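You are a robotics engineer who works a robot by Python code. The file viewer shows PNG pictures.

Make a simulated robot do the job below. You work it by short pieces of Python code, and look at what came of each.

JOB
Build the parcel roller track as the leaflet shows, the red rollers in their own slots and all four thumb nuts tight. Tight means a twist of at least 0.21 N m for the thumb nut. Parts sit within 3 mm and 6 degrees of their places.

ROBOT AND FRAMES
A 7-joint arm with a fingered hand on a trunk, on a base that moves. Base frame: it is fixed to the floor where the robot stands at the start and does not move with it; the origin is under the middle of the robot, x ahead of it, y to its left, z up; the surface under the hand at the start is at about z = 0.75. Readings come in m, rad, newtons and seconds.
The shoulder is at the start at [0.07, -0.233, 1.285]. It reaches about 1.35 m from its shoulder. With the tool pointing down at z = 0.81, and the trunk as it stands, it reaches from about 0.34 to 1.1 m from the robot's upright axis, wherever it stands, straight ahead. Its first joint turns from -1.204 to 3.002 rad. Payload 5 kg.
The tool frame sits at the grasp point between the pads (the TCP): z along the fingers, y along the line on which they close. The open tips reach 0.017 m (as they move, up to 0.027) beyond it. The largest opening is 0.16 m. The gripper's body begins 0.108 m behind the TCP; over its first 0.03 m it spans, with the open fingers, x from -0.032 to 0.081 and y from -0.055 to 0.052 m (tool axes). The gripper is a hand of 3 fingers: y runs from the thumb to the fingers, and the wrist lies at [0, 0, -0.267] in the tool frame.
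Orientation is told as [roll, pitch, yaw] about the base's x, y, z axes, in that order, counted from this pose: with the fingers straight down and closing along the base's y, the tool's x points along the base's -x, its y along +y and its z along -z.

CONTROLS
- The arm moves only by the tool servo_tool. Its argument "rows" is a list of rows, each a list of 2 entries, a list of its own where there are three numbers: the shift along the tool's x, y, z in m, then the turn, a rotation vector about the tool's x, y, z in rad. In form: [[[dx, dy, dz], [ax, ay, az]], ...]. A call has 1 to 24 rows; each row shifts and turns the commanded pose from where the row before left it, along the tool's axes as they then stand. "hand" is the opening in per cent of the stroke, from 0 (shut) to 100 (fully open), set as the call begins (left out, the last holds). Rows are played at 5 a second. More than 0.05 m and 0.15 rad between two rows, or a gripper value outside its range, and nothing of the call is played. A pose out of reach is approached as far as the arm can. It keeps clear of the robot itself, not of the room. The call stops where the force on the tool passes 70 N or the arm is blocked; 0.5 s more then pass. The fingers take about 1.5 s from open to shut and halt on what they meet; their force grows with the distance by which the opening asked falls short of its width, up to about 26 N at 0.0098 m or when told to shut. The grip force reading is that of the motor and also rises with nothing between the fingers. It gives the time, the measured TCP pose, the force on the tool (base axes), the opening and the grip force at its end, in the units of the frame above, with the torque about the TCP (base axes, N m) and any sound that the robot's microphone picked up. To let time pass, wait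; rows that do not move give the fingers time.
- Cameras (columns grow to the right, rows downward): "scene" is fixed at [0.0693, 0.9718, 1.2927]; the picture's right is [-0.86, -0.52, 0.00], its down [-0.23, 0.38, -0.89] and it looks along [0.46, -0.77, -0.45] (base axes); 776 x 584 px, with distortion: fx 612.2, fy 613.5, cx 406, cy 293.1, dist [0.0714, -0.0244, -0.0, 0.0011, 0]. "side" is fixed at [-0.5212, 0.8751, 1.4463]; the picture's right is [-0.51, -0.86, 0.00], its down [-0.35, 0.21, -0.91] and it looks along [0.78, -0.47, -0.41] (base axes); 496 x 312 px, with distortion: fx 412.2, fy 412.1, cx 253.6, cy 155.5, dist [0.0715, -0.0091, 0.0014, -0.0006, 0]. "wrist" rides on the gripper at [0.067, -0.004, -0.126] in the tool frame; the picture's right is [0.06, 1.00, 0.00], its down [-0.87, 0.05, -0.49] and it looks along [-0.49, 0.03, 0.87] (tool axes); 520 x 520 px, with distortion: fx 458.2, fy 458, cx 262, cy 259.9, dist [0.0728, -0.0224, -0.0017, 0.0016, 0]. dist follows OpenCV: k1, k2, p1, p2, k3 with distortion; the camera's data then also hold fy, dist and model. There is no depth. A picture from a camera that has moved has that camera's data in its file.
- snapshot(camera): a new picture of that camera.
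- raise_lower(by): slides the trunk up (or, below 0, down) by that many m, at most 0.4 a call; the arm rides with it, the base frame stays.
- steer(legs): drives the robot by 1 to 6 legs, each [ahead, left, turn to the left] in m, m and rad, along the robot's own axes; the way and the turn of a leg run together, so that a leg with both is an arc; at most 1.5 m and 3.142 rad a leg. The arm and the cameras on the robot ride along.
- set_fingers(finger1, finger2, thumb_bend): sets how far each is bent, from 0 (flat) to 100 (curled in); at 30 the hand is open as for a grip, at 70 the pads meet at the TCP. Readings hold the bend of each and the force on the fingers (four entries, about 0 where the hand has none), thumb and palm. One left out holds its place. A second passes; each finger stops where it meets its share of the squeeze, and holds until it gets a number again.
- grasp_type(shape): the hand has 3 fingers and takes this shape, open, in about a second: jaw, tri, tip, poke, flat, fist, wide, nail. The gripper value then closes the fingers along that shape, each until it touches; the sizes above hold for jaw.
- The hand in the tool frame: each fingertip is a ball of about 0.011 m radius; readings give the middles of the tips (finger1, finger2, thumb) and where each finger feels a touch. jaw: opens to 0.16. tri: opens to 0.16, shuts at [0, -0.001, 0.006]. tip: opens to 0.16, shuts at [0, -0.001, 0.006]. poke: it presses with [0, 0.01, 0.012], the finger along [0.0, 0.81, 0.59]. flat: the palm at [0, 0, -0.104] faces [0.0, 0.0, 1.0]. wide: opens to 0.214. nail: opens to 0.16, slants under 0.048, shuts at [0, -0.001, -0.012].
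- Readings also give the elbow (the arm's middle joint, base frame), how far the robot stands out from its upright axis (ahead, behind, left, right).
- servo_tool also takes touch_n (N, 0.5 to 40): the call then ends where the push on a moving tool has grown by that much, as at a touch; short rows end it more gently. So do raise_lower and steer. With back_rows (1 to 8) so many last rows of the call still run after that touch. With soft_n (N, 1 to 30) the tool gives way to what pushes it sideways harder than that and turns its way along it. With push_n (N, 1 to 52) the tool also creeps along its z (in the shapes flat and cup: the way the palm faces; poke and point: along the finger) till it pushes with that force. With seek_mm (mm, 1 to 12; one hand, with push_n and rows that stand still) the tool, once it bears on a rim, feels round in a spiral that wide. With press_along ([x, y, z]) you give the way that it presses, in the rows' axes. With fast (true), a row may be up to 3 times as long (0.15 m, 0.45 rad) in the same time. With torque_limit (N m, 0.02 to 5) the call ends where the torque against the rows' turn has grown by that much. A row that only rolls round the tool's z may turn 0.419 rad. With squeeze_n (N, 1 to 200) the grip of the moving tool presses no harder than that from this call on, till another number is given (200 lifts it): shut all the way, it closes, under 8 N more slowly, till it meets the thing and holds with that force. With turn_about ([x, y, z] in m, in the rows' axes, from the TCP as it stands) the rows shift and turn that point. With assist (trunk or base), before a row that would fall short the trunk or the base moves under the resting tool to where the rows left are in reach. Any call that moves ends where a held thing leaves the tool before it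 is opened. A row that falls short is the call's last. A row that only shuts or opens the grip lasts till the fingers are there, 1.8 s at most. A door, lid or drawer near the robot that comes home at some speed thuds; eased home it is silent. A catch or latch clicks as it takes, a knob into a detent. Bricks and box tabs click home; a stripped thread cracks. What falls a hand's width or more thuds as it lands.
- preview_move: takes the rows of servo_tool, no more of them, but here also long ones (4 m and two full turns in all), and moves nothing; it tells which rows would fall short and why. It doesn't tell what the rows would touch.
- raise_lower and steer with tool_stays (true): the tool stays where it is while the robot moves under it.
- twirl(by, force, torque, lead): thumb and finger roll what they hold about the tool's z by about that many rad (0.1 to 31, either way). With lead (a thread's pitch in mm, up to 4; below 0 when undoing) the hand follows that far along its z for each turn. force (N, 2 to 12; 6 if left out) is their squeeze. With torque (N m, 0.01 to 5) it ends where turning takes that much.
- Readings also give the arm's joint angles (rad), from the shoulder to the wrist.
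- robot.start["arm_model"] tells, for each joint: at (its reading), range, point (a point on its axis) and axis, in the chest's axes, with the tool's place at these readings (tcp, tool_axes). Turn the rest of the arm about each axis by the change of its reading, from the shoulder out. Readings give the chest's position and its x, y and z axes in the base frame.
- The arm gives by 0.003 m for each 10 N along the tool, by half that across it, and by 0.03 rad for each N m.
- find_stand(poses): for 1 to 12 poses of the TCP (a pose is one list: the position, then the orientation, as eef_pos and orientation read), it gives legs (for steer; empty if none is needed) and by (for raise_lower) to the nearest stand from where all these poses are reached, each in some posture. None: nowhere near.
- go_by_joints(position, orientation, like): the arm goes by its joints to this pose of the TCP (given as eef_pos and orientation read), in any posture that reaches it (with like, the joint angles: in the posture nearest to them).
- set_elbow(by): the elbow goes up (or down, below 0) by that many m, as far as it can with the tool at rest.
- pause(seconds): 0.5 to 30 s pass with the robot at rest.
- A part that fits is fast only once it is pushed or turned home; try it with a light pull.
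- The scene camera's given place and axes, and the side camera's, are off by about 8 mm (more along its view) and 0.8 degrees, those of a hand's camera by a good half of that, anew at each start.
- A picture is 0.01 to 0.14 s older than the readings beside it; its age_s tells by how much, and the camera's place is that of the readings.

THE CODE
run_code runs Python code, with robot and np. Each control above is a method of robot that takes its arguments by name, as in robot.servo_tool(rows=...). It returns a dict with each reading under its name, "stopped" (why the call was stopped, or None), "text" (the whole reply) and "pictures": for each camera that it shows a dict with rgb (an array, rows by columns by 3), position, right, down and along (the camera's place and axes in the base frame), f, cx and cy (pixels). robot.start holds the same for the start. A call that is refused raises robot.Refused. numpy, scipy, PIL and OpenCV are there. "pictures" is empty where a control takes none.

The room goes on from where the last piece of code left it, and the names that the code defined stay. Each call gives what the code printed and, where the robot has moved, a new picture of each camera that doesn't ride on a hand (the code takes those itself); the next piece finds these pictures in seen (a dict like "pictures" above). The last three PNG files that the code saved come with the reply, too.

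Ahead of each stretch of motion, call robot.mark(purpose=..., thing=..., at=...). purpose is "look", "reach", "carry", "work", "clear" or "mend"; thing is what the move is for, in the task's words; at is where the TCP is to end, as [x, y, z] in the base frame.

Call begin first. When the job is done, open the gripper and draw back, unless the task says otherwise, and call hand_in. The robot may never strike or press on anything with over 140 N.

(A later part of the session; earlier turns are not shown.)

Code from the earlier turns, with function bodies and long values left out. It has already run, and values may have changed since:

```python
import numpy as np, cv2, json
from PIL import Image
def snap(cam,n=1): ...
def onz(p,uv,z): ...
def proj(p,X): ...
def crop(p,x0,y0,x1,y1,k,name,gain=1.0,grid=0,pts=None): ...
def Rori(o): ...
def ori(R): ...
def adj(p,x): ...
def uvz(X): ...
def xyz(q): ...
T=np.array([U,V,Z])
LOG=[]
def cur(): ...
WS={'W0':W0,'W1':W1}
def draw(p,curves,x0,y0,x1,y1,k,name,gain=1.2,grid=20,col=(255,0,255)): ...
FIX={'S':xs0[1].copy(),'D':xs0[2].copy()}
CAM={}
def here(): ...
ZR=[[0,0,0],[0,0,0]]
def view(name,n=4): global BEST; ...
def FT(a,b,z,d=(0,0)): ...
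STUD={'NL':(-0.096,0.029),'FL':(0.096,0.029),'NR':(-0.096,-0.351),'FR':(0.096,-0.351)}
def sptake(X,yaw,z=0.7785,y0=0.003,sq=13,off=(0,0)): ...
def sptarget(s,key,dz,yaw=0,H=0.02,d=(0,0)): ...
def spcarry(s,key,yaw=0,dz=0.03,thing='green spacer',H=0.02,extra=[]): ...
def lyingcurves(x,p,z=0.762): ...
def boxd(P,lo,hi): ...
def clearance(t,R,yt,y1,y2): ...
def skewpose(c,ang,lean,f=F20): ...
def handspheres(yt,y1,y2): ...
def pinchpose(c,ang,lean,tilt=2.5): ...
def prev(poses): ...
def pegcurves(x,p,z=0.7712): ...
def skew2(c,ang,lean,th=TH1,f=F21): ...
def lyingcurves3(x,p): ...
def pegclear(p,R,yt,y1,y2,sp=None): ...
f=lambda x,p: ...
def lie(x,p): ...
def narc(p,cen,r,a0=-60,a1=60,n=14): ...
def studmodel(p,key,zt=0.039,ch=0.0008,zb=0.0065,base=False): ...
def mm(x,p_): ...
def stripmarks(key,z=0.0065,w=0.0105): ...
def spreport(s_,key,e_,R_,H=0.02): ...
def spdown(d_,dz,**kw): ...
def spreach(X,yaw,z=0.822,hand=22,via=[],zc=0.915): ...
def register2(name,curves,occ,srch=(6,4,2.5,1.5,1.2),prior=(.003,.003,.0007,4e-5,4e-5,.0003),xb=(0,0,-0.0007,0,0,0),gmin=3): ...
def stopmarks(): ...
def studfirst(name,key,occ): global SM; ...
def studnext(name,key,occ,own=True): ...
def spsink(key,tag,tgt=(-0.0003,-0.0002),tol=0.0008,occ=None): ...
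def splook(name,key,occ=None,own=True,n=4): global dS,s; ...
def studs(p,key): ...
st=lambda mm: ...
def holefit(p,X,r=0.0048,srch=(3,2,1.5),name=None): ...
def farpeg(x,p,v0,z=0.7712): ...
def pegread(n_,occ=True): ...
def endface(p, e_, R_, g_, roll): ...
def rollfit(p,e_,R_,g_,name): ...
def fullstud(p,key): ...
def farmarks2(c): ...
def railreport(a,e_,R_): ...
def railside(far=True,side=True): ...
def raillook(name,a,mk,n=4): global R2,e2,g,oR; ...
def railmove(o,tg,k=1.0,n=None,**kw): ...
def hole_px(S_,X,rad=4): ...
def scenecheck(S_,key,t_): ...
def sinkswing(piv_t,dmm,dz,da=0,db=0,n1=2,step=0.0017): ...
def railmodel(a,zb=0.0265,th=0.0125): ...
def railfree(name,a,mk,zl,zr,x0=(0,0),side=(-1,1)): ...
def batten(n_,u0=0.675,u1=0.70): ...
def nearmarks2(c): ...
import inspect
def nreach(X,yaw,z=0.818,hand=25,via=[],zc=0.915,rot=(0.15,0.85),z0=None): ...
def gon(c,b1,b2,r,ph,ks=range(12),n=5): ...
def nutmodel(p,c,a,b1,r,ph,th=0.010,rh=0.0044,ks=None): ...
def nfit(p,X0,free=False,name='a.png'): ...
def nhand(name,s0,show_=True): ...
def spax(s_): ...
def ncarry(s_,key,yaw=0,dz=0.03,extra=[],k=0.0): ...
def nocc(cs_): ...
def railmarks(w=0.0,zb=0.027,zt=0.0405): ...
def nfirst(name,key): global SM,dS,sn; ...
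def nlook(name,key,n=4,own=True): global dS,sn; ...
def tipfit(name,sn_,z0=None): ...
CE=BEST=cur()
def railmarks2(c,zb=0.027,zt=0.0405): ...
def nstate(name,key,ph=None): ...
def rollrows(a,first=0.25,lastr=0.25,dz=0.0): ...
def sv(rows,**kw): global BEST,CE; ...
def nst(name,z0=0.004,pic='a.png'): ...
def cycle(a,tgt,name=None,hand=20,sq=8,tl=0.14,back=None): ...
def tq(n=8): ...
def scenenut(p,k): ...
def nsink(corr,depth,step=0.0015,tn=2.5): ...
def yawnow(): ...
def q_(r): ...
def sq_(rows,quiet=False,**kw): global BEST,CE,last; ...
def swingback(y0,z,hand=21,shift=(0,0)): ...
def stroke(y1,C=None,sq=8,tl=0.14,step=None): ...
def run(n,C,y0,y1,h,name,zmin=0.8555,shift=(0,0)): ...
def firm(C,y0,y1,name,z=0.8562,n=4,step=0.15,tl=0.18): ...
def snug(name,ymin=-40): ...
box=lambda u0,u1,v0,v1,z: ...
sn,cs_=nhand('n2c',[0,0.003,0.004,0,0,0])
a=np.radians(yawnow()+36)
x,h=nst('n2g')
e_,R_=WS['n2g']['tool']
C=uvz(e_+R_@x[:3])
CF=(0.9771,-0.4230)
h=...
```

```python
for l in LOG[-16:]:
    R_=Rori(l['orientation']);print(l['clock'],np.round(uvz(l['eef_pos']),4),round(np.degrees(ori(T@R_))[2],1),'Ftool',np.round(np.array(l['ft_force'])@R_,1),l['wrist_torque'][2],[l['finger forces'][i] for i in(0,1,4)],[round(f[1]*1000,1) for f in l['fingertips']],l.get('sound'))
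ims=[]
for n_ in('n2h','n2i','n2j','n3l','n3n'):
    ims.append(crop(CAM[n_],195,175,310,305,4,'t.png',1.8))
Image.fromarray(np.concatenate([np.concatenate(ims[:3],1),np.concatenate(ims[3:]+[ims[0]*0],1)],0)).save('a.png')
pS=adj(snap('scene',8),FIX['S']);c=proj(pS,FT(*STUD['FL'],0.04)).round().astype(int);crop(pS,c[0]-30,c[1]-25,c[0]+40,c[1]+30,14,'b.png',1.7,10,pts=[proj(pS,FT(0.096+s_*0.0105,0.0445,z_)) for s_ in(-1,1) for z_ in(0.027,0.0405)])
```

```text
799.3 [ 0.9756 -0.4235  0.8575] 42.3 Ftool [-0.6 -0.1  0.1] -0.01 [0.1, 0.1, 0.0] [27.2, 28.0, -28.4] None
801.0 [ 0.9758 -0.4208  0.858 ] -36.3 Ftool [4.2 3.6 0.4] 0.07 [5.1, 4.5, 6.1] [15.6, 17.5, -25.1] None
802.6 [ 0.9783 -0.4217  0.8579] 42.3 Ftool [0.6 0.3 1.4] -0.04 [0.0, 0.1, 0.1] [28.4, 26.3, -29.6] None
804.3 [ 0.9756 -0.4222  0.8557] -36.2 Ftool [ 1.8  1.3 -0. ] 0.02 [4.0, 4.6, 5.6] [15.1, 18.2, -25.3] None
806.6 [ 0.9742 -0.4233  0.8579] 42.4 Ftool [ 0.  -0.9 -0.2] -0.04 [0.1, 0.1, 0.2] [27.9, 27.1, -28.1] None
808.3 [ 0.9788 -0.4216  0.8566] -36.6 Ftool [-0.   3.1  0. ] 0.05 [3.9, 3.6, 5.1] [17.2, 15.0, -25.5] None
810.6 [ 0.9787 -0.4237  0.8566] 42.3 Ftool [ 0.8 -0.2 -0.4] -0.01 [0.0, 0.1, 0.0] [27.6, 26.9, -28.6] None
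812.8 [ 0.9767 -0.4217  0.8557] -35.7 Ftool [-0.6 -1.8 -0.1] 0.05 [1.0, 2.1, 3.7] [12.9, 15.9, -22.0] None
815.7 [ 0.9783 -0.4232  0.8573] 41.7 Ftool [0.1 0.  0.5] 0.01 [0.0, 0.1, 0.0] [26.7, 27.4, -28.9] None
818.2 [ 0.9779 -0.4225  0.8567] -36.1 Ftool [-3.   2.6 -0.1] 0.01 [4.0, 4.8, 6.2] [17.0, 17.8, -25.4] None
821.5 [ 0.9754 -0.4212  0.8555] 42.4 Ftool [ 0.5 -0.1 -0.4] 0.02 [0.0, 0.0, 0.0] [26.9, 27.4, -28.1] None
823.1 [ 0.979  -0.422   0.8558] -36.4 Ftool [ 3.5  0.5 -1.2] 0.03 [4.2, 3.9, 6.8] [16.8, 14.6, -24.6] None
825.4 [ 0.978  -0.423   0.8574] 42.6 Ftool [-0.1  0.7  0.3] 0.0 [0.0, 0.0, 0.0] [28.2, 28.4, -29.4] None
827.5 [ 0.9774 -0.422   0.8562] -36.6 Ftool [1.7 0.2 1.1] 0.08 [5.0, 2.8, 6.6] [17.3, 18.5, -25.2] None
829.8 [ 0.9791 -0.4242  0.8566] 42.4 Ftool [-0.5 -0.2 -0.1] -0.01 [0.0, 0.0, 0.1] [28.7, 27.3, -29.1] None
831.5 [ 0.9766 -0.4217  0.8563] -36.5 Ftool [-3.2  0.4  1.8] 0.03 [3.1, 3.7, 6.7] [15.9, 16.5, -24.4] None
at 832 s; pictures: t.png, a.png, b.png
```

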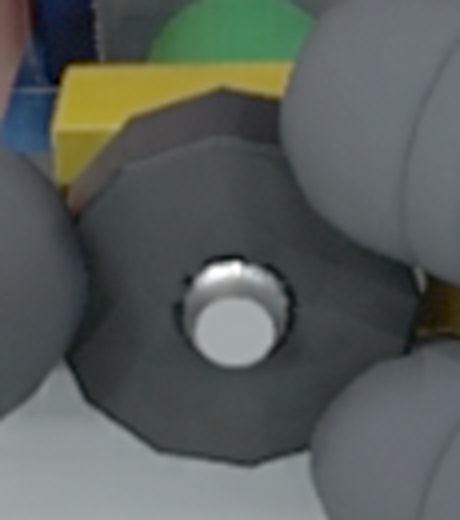

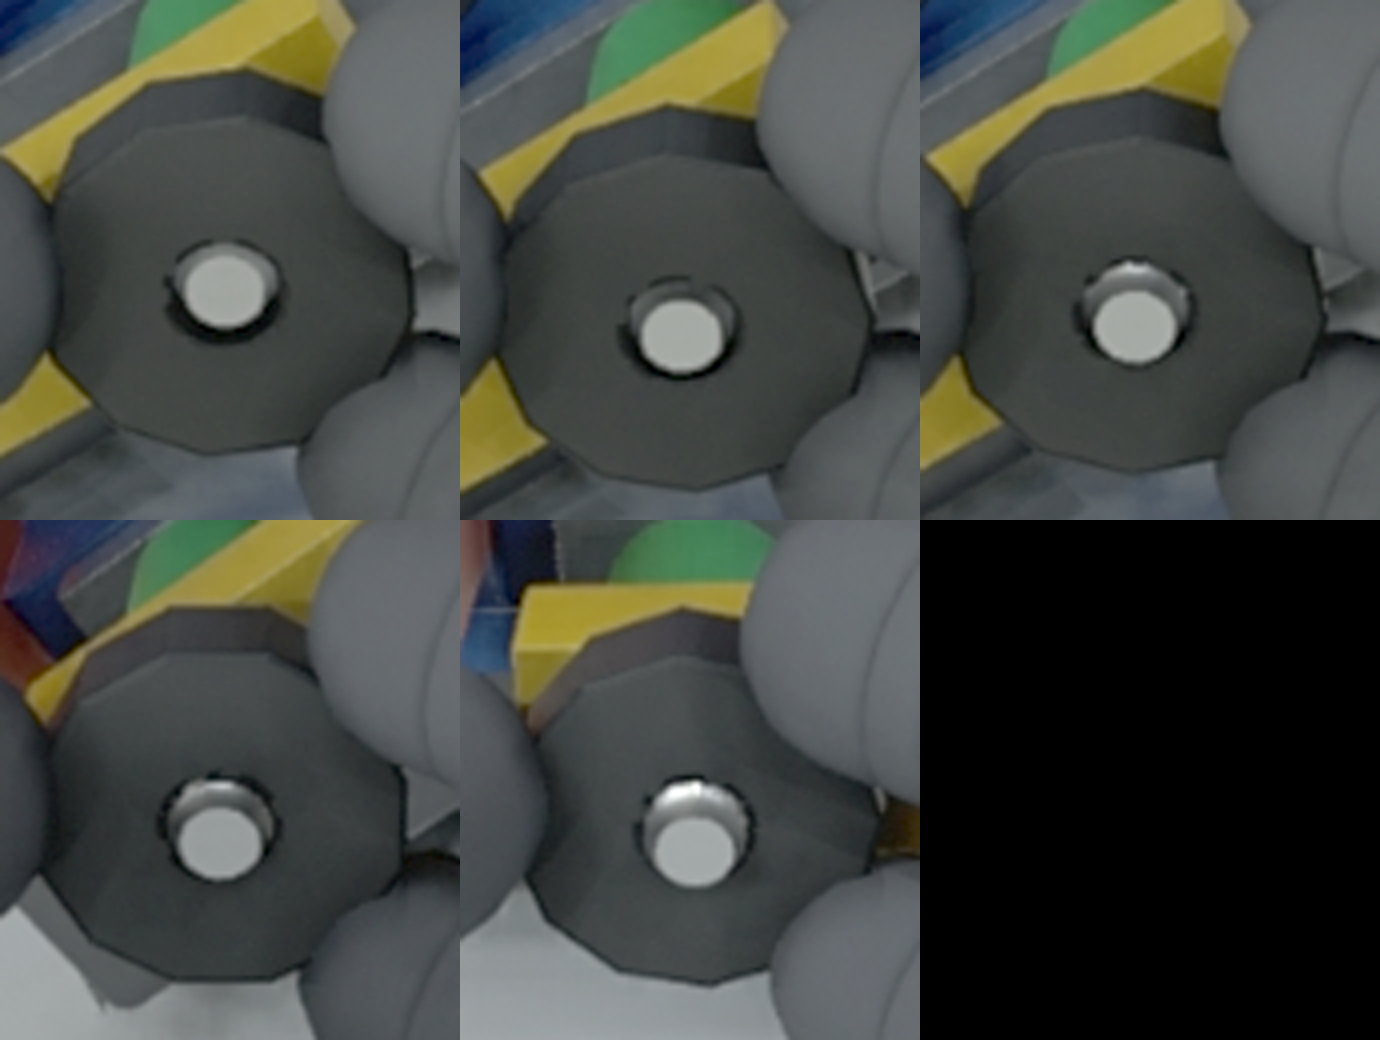

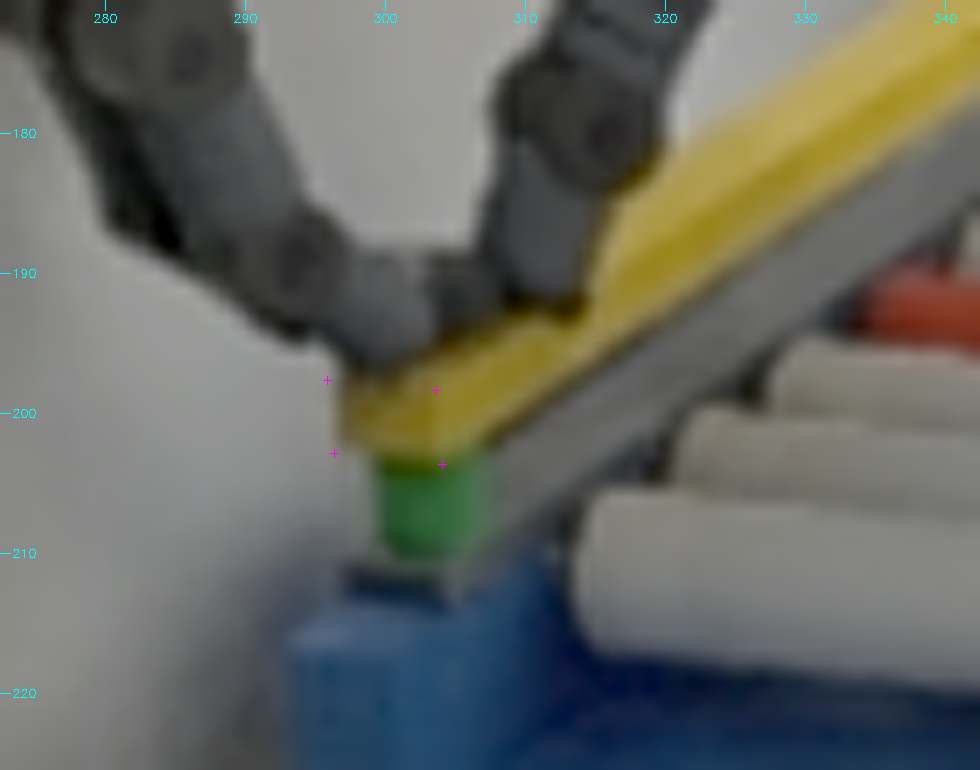

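```python
h=run(2,CF,42,-36,h,'n2k',zmin=0.8566)
x,h=firm(CF,42,-36,'n2l',z=0.8565,n=5);print(last['wrist_torque'],last['fingertips'],last.get('touch'))
```

```text
t835.3 uvz[ 0.9762 -0.422   0.856 ] yaw -36.4 F[-2.4, 2.8, 0.3] Tz 0.06 ff[4.7, 4.2, 6.0] y[15.6, 17.9, -23.9]   
   t839.4 uvz[ 0.9755 -0.4219  0.8563] yaw -36.3 F[1.0, 2.6, 0.1] Tz 0.02 ff[3.4, 5.4, 5.6] y[15.9, 17.4, -23.8]   
n2k tool [ 0.9751 -0.4216  0.8566] [  0.04  -0.09 -36.32] cam-eef [-0.9  0.5  0.7]
  n2k: nut top in tool [-0.99 -0.25  2.36] phase -3.4 res 0.29; top over stud tip -2.06 side 0.04 res 0.25
  nut centre [ 0.9757 -0.4224  0.8543]
   t844.6 uvz[ 0.9762 -0.4235  0.8559] yaw -36.2 F[2.8, -0.4, 0.1] Tz 0.0 ff[7.0, 8.5, 13.6] y[14.8, 15.0, -22.8]   
   t850.4 uvz[ 0.9773 -0.4217  0.8551] yaw -36.3 F[-1.4, -2.9, 0.0] Tz 0.04 ff[6.4, 7.3, 15.8] y[16.1, 16.2, -24.0]   
   t855.1 uvz[ 0.9777 -0.4229  0.8559] yaw -36.4 F[1.4, 2.1, -0.7] Tz 0.04 ff[9.3, 11.3, 16.3] y[16.9, 16.8, -24.8]   
   t860.7 uvz[ 0.9756 -0.4237  0.8566] yaw -36.8 F[-2.2, 2.2, -0.7] Tz 0.03 ff[12.1, 8.4, 17.1] y[16.0, 17.8, -21.4]   
   t866.5 uvz[ 0.9775 -0.4232  0.8581] yaw -29.8 F[-1.0, -0.2, -0.2] Tz 0.08 ff[9.1, 9.8, 16.8] y[16.2, 17.2, -21.8] stopped in row 11: the torque grew by the amount asked; the commanded pose is now the measured one  
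n2l tool [ 0.9778 -0.4234  0.8581] [  0.04   0.08 -29.8 ] cam-eef [ 0.6 -0.4 -0. ]
  n2l: nut top in tool [3.75 1.43 5.27] phase -1.8 res 0.39; top over stud tip -7.18 side -0.40 res 0.33
[-0.03, -0.04, 0.08] [[0.0149, 0.0162, 0.006], [-0.0146, 0.0172, 0.006], [-0.0005, -0.0218, 0.0043]] [[0.0086, 0.0108, 0.0056], [-0.0097, 0.0106, 0.0059], [0.0001, -0.0141, 0.0062]]
at 867 s; pictures: scene, side, a.png
```

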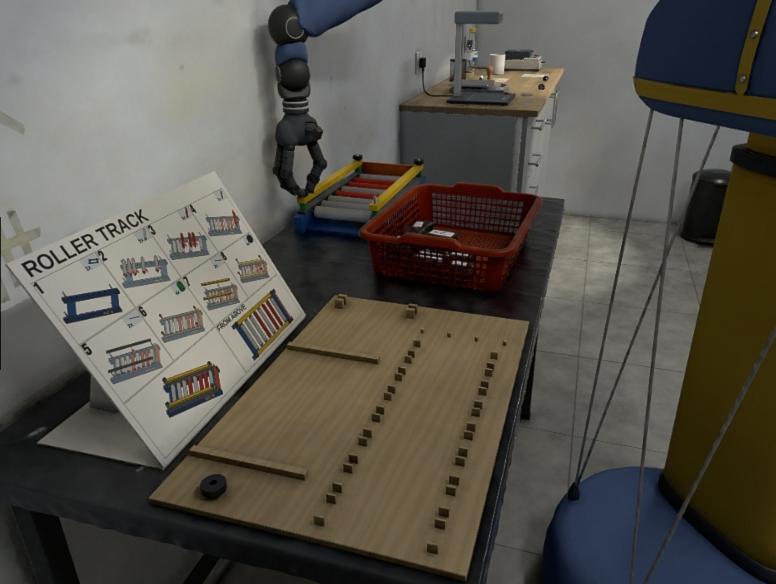

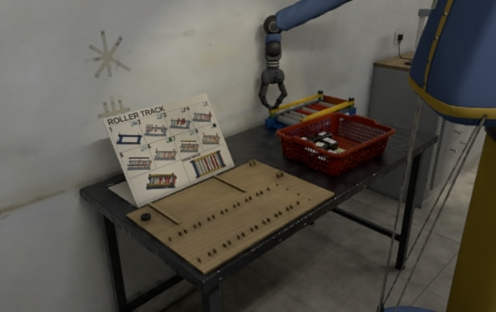

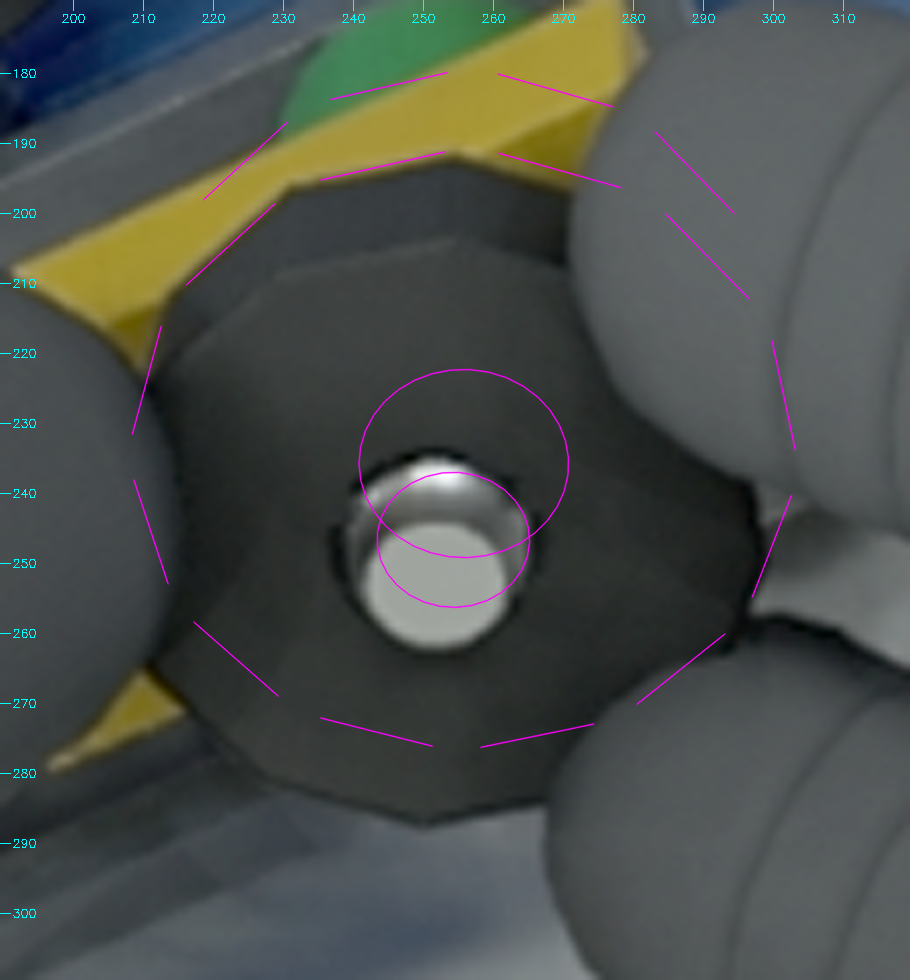

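```python
src=inspect.getsource(nst).replace("for a in np.arange(-4,4.1,0.4)*1e-3 for b","for a in np.arange(-2.8,2.1,0.4)*1e-3 for b");exec(src)
nst('n2l',pic=None)
swingback(25,0.8568)
e_,R_=cur();d=np.array(CF)-uvz(e_)[:2];pre=[[list(xyz([d[0]*0.7,d[1]*0.7,0])@R_),[0,0,0]]] if np.linalg.norm(d)>0.0012 else []
r=sq_(pre+[ZR]*2+[[[0,0,0],[0,0,0.06]]]*14,hand=0,squeeze_n=22,torque_limit=0.27)
view('n2m',3);nst('n2m',pic='b.png')
if r['stopped']:
    for i in range(4):
        if yawnow()<-33:print('out of swing');break
        r=sq_([[[0,0,0],[0,0,0.033]]]*2+[ZR])
        if r['wrist_torque'][2]>=0.30:break
view('n2n',3);nst('n2n');print(last['wrist_torque'],last['fingertips'],last.get('touch'))
```

```text
n2l: nut top in tool [-0.25  0.44  4.85] phase 0.2 res 0.36; top over stud tip -3.35 side 0.01 res 0.31
   t871.1 uvz[ 0.9769 -0.4241  0.8566] yaw 10.1 F[0.6, -1.2, 0.7] Tz 0.19 ff[13.7, 8.0, 20.3] y[14.7, 16.8, -20.9] stopped in row 8: the torque grew by the amount asked; the commanded pose is now the measured one  
n2m tool [ 0.9766 -0.4235  0.8559] [ 0.21  0.08 10.04] cam-eef [-0.7  1.1 -1.3]
  n2m: nut top in tool [-0.64  0.14  3.83] phase -12.9 res 0.27; top over stud tip -3.26 side 0.12 res 0.36
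   t872.1 uvz[ 0.9769 -0.4241  0.8567] yaw 6.5 F[-0.8, -3.1, 0.3] Tz 0.3 ff[15.3, 8.0, 20.9] y[14.7, 16.8, -20.9]   
n2n tool [ 0.9765 -0.4235  0.8565] [0.16 0.08 6.44] cam-eef [-0.8  1.1 -0.4]
  n2n: nut top in tool [-1.02 -0.02  4.59] phase 14.5 res 0.35; top over stud tip -3.18 side 0.33 res 0.27
[-0.02, -0.04, 0.3] [[0.0154, 0.0147, 0.0057], [-0.0156, 0.0168, 0.0063], [-0.0007, -0.0209, 0.004]] [[0.0087, 0.0098, 0.0064], [-0.0094, 0.0107, 0.0059], [0.0014, -0.0138, 0.0051]]
at 872 s; pictures: scene, side, b.png, a.png
```

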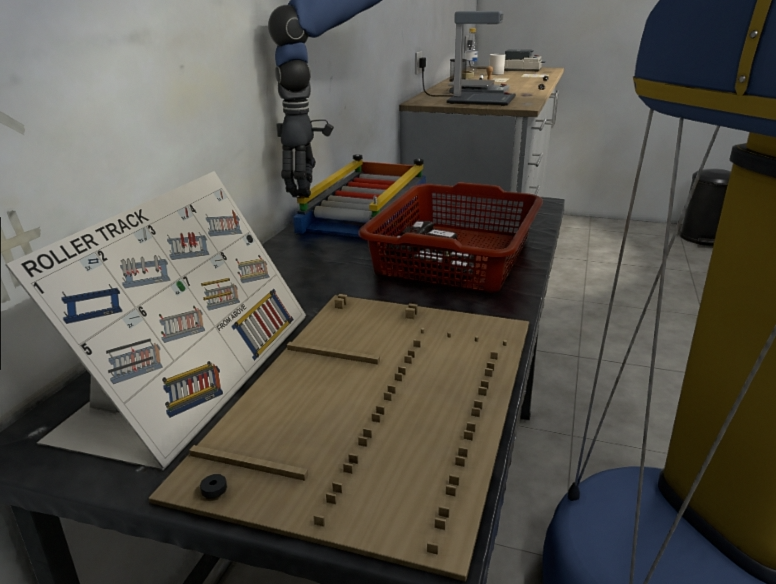

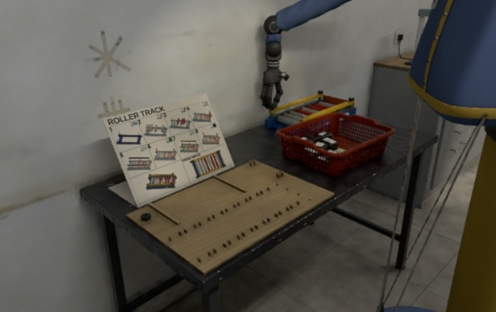

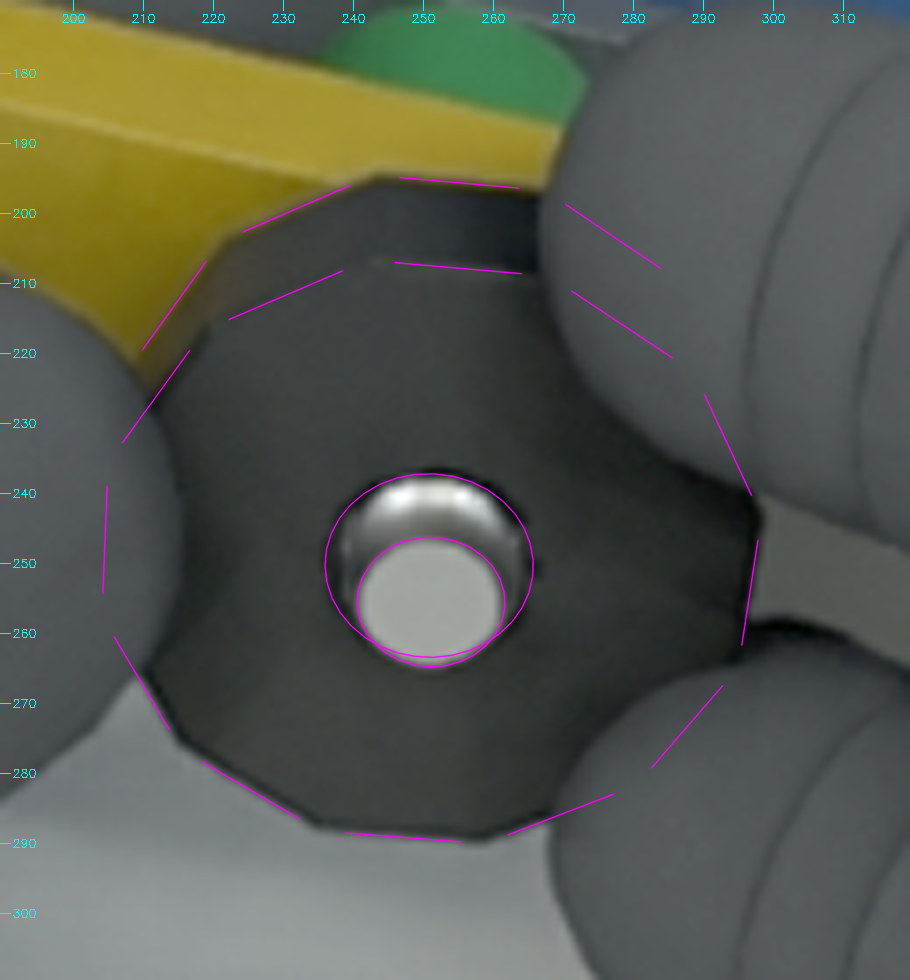

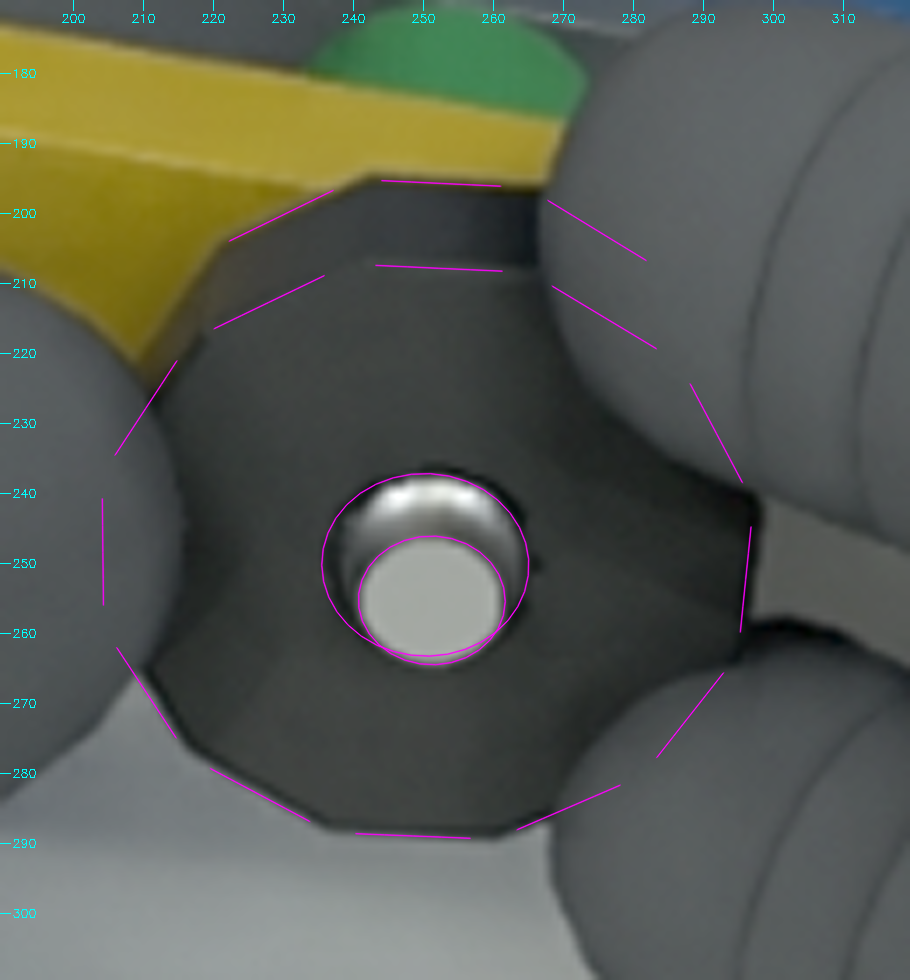

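```python
r=sq_([[[0,0,0],[0,0,0.04]]]+[ZR]);view('n2o',3);nst('n2o');print(last['wrist_torque'],last.get('touch'))
```

```text
t872.6 uvz[ 0.9768 -0.4241  0.8568] yaw 4.4 F[0.9, -2.3, -0.3] Tz 0.29 ff[14.8, 8.6, 21.3] y[14.5, 16.8, -20.9]   
n2o tool [ 0.976 -0.423  0.857] [0.2  0.08 4.43] cam-eef [-1.7  2.3  0.4]
  n2o: nut top in tool [-0.98 -0.02  4.46] phase 14.7 res 0.37; top over stud tip -3.29 side 0.29 res 0.33
[-0.04, 0.01, 0.29] [[0.0096, 0.0103, 0.0064], [-0.0097, 0.0108, 0.0058], [0.001, -0.0145, 0.0053]]
at 873 s; pictures: scene, side, a.png
```

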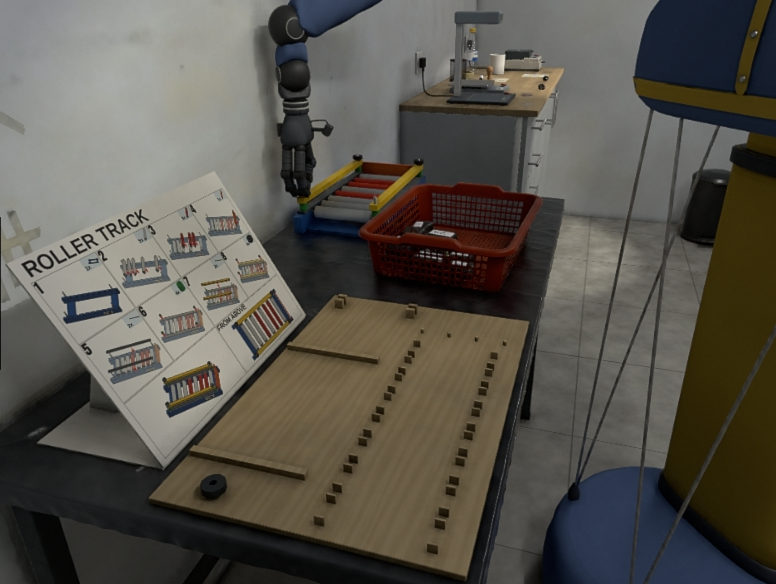

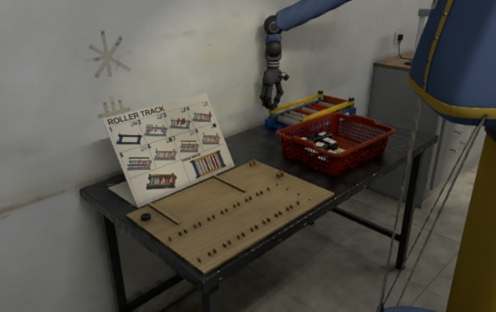

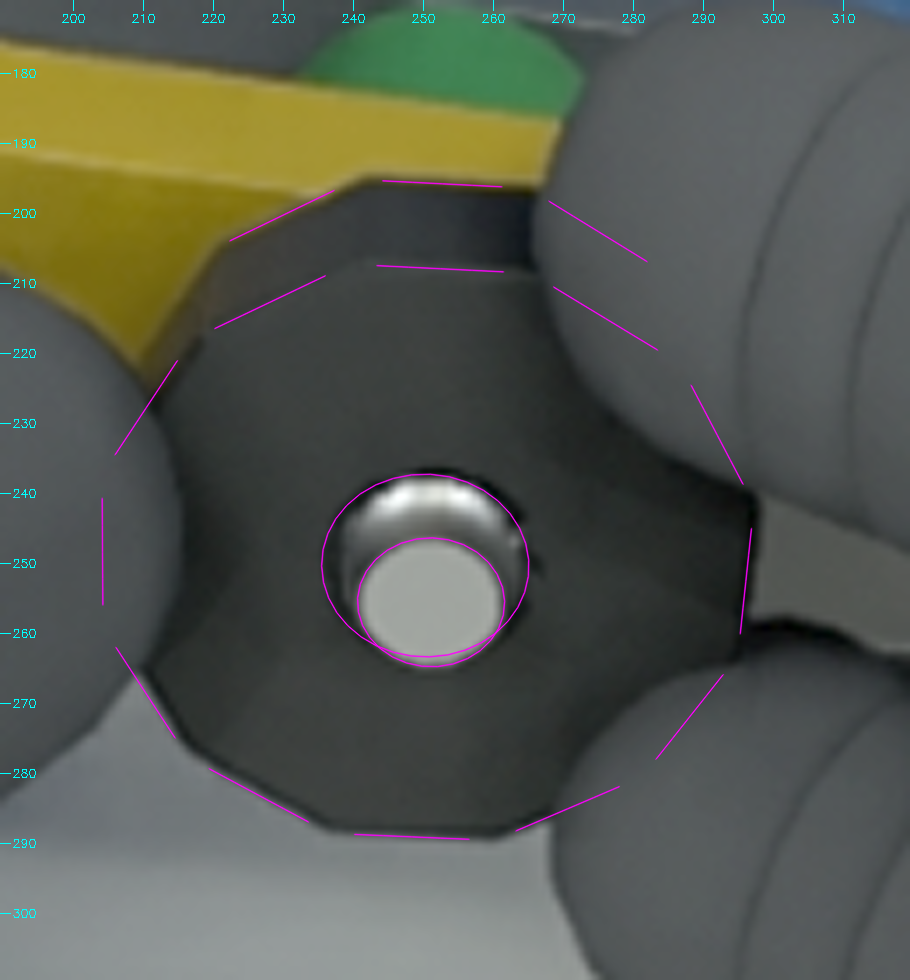

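```python
L=[(k,np.round(uvz(WS[k]['tool'][0]),3),round(np.degrees(ori(T@WS[k]['tool'][1]))[2])) for k in CAM if k in WS]
print([l for l in L if abs(l[1][0]-0.785)<0.03 and l[1][1]>-0.66 and l[1][1]<-0.35])
pS=adj(snap('scene',8),FIX['S']);pD=adj(snap('side',8),FIX['D'])
ln=lambda u,z:np.linspace(xyz([u,-0.2,z]),xyz([u,-0.52,z]),10)
draw(pS,[proj(pS,ln(0.745,0.855)),proj(pS,ln(0.735,0.855))]+[[proj(pS,FT(*STUD['NL'],0.06))]],345,170,445,250,10,'a.png',1.5,10,col=(0,255,255))
```

```text
Traceback (most recent call last):
  File "code299", line 1, in <module>
    L=[(k,np.round(uvz(WS[k]['tool'][0]),3),round(np.degrees(ori(T@WS[k]['tool'][1]))[2])) for k in CAM if k in WS]
                       ~~~~~^^^^^^^^
KeyError: 'tool'
at 873 s; pictures: none, as the robot has not moved
```

```python
L=[(k,np.round(uvz(WS[k]['tool'][0]),3).tolist(),round(np.degrees(ori(T@WS[k]['tool'][1]))[2])) for k in CAM if k in WS and 'tool' in WS[k]]
print([l for l in L if abs(l[1][0]-0.785)<0.03 and l[1][1]>-0.66 and l[1][1]<-0.35])
pS=adj(snap('scene',8),FIX['S']);pD=adj(snap('side',8),FIX['D'])
ln=lambda u,z:np.linspace(xyz([u,-0.2,z]),xyz([u,-0.52,z]),10)
draw(pS,[proj(pS,ln(0.745,0.855)),proj(pS,ln(0.735,0.855))]+[[proj(pS,FT(*STUD['NL'],0.06))]],345,170,445,250,10,'a.png',1.5,10,col=(0,255,255))
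```

```text
[('F8', [0.808, -0.45, 0.949], 0), ('B7', [0.782, -0.636, 0.867], 89), ('B8', [0.785, -0.636, 0.867], 89), ('B9', [0.784, -0.636, 0.868], 89), ('B10', [0.784, -0.635, 0.864], 89), ('B11', [0.784, -0.634, 0.861], 89), ('B12', [0.782, -0.635, 0.85], 89), ('B13', [0.784, -0.636, 0.824], 89), ('B14', [0.784, -0.636, 0.825], 89), ('n0', [0.782, -0.424, 0.907], 0), ('n1', [0.783, -0.427, 0.88], 0), ('n2', [0.786, -0.425, 0.877], 0), ('n3', [0.786, -0.425, 0.871], 0), ('n4', [0.782, -0.426, 0.829], 0), ('x0', [0.785, -0.611, 0.881], 90), ('x1', [0.785, -0.61, 0.869], 89), ('x2', [0.786, -0.61, 0.86], 90), ('x3', [0.785, -0.61, 0.835], 90)]
at 873 s; pictures: a.png
```

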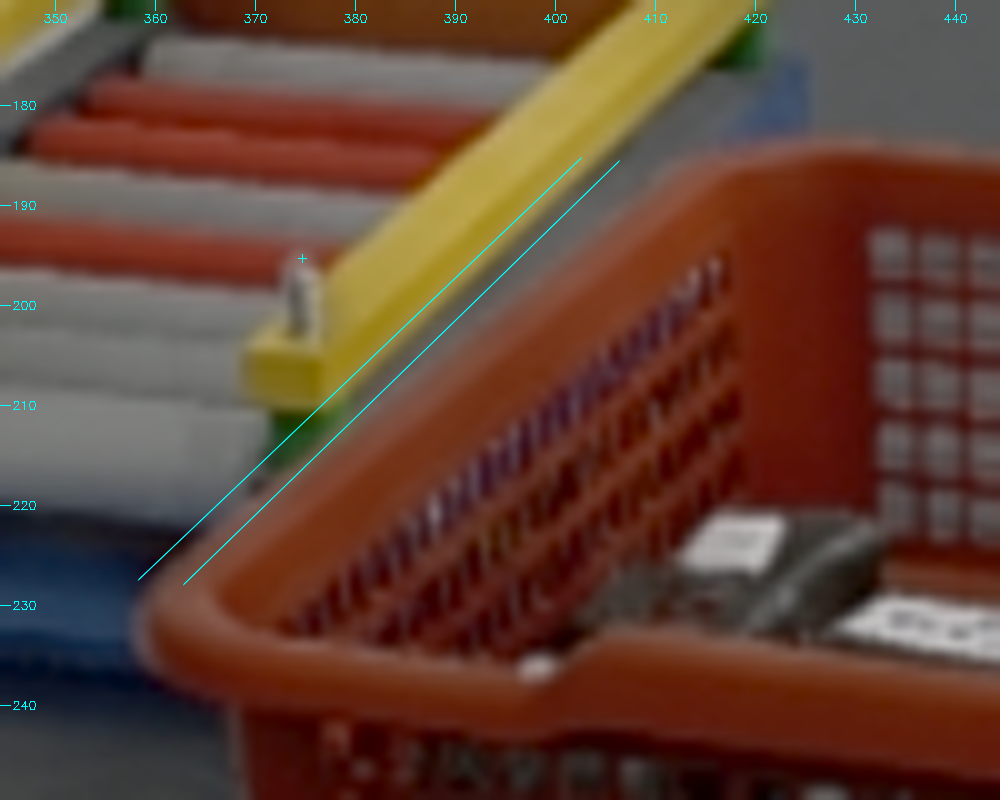

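```python
ims=[crop(CAM[k],0,0,520,260,1,'t.png',1.4,40) for k in('F8','n0','n1','n3')]
Image.fromarray(cv2.resize(np.concatenate([np.concatenate(ims[:2],1),np.concatenate(ims[2:],1)],0),None,fx=1.5,fy=1.5)).save('a.png')
def redge(p,cols):
    im=p['rgb'].astype(float);m=(im[...,0]>im[...,1]*1.8+8)&(im[...,0]>im[...,2]*1.8+8);o=[]
    for c in cols:
        r_=np.where(m[:175,c])[0]
        if len(r_)>3 and r_[0]<60:
            k=0
            while k+1<len(r_) and r_[k+1]-r_[k]<3:k+=1
            o.append((c,r_[k]+0.5))
    return np.array(o,float)
for k in('F8','n0','n1','n3'):
    E=redge(CAM[k],range(60,520,60))
    for z_ in(0.85,):
        print(k,[np.round(uvz(onz(CAM[k],q,z_))[:2],3).tolist() for q in E])
for z_ in(0.85,0.855):print(z_,[np.round(uvz(onz(pS,np.array(q,float),z_))[:2],3).tolist() for q in [(365,222.5),(380,211),(395,200),(411,188)]])
```

```text
F8 []
n0 [[0.725, -0.492], [0.726, -0.472], [0.727, -0.452], [0.729, -0.432], [0.718, -0.412], [0.719, -0.392], [0.721, -0.371], [0.721, -0.35]]
n1 [[0.725, -0.485], [0.726, -0.468], [0.727, -0.451], [0.728, -0.433], [0.729, -0.416], [0.718, -0.4], [0.719, -0.382], [0.72, -0.365]]
n3 [[0.725, -0.479], [0.726, -0.464], [0.728, -0.448], [0.729, -0.431], [0.73, -0.415], [0.731, -0.398], [0.72, -0.384], [0.72, -0.367]]
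0.85 [[0.747, -0.246], [0.74, -0.327], [0.732, -0.414], [0.723, -0.519]]
0.855 [[0.742, -0.233], [0.736, -0.313], [0.727, -0.399], [0.718, -0.503]]
at 873 s; pictures: t.png, a.png
```

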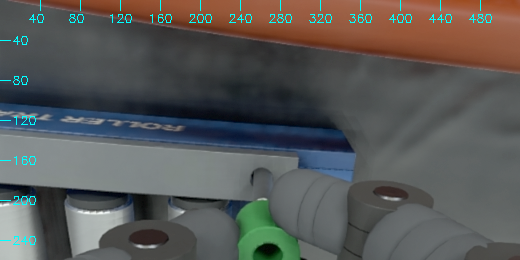

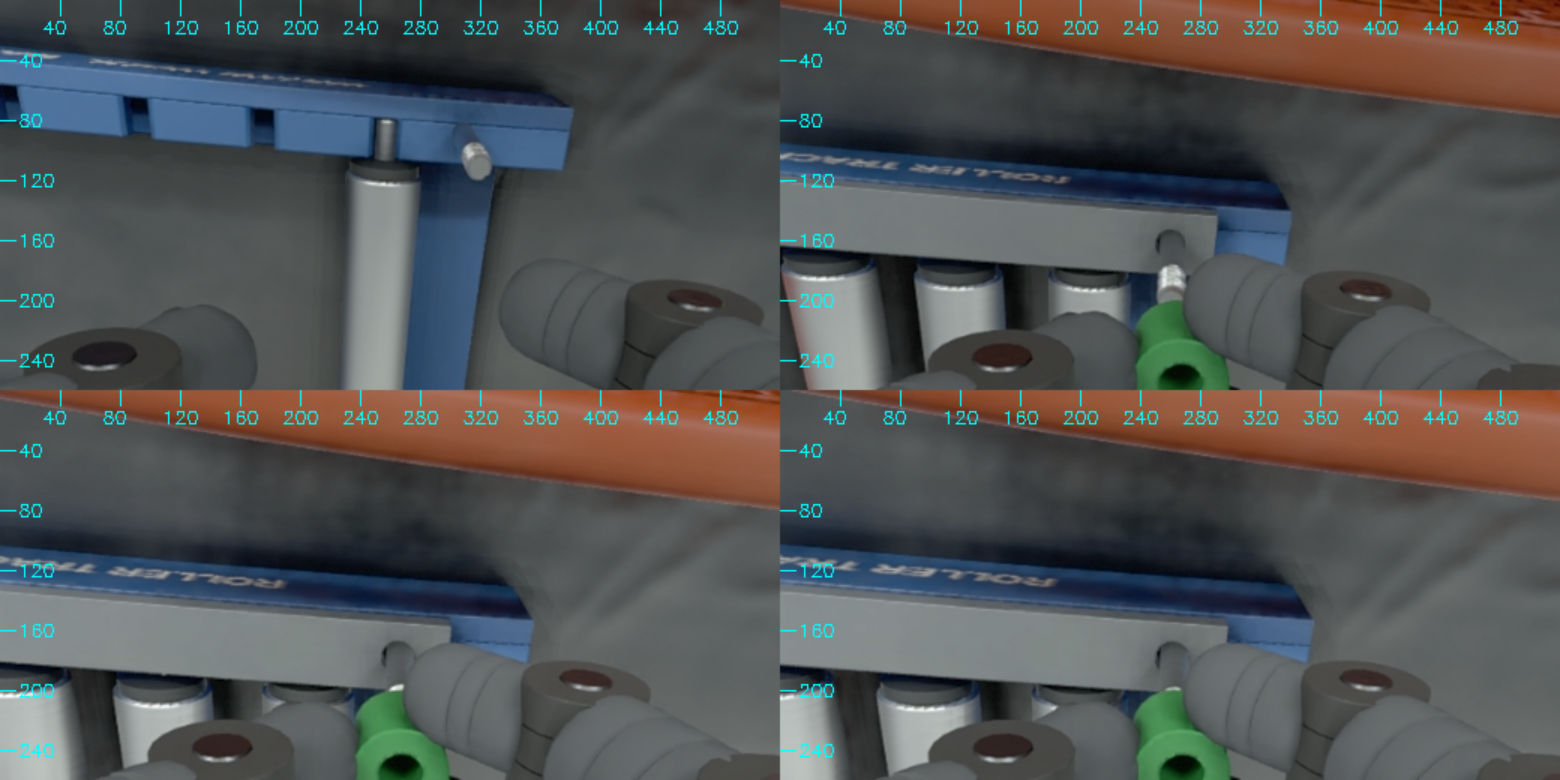

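```python
robot.mark(purpose='clear',thing='black thumb nut',at=list(BEST[0]+[0,0,0.06]))
sv([ZR],hand=24)
X1=xyz([0.6835,0.4575,0.775])
nreach(X1,90,hand=24,z=0.820,via=[(0.72,-0.10,0.922)],rot=(0.3,0.85))
p=view('n1a',4);XN=nfit(p,X1,name='b.png');crop(p,0,0,520,520,2,'a.png',1.4,40)
```

```text
uvz [ 0.977  -0.4243  0.857 ] rpy(table) [0.17 0.17 3.93] clock=874.0 stopped=None ft_force=[0.1, 0.0, 0.6] wrist_torque=[0.02, 0.02, 0.0] width=0.0402 gripper_force=0.1
   q [1.326, 1.382, -1.765, 1.475, -1.131, -0.009, 0.717] fingers [0.0, 0.0, 0.0, 0.0, 0.0, 0.1] [np.float64(30.0), np.float64(30.0), np.float64(-32.5)]  
preview: every row is in reach
uvz [0.69   0.4598 0.8189] rpy(table) [-0.29 -0.11 89.76] clock=880.3 stopped=None ft_force=[-0.1, 0.0, -1.5] wrist_torque=[0.02, 0.01, 0.01] width=0.04 gripper_force=0.0
  rows 26 err mm [ 4.   2.3 -1.1] deg [ 0.11 -0.29 -0.24] q [1.4, -0.056, -1.976, 0.754, -1.168, 0.152, 0.002]
  fingers [0.0, 0.0, 0.0, 0.0, 0.2, 0.0] 
n1a tool [0.69   0.4604 0.8188] [-0.24 -0.1  89.78] cam-eef [-0.1  1.1 -0.1]
nut [0.6847 0.4568 0.775 ] R 15.0 phase 0.2 th 8.79 hole r 4.42 0.15 1.0
at 880 s; pictures: scene, side, b.png, a.png
```

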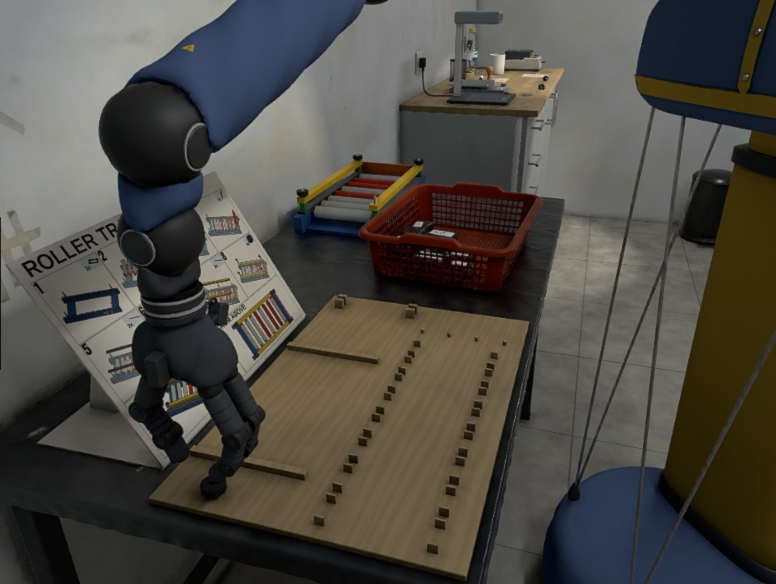

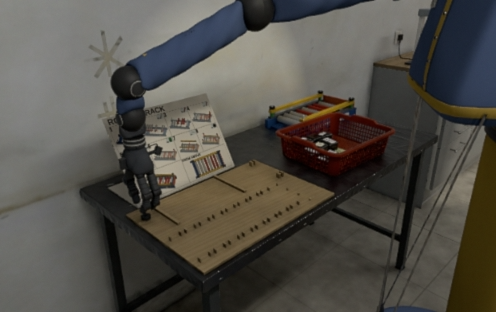

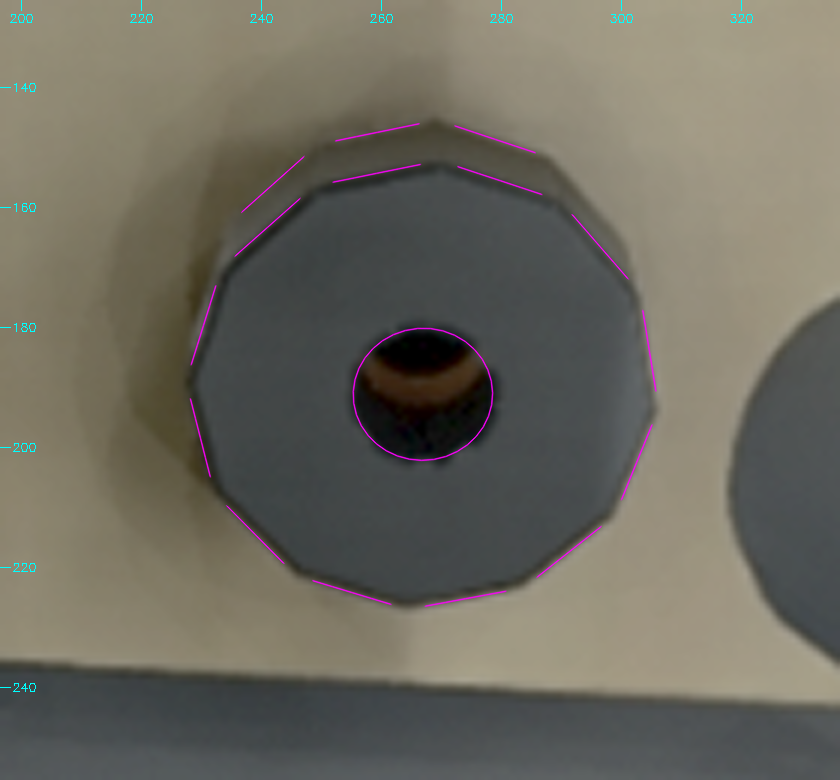

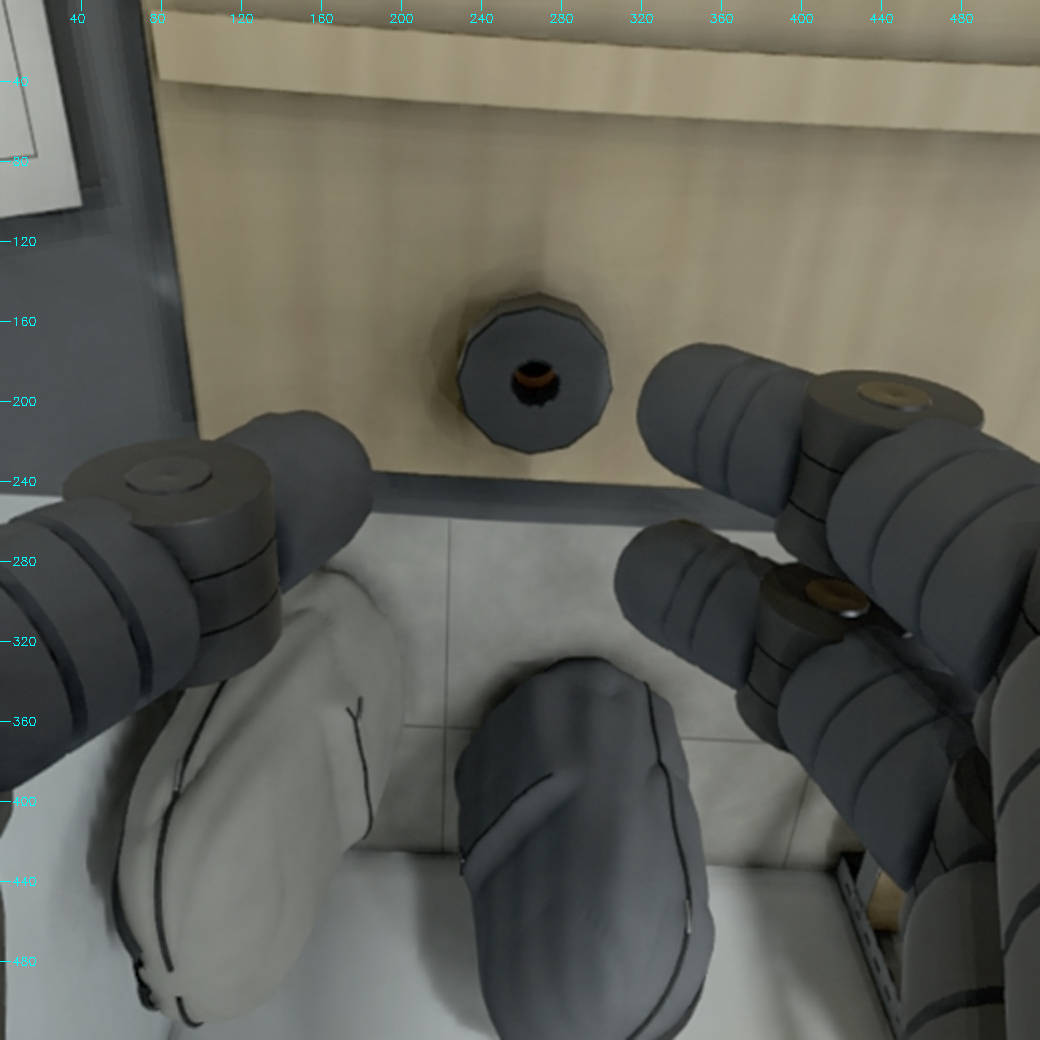

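```python
sptake(XN+xyz([0.0008,0.0006,0]),90,z=0.7797,y0=0.0025)
p=view('n1b',4);sn,cs_=nhand('n1b',[0,0.002,0.004,0,0,0]);draw(p,cs_,120,120,420,380,3,'a.png',1.6,20)
```

```text
uvz [0.6885 0.4575 0.7796] rpy(table) [-0.06 -0.17 89.71] clock=882.4 stopped=None ft_force=[-0.3, -0.1, -0.2] wrist_torque=[0.01, -0.02, 0.01] width=0.04 gripper_force=0.0
  rows 5 err mm [ 0.5  0.2 -0.1] deg [ 0.17 -0.06 -0.29] q [1.363, -0.08, -2.025, 0.696, -1.121, 0.178, -0.009]
  fingers [0.0, 0.0, 0.0, 0.0, 0.0, 0.0] 
n1b tool [0.6884 0.4575 0.7795] [-0.1  -0.08 89.74] cam-eef [-0.3 -0.2 -0.2]
nut top in tool mm [0.73 4.   4.4 ] tilt [1.9 1.1] phase 0.4 0.25 1.0
at 882 s; pictures: scene, side, a.png
```

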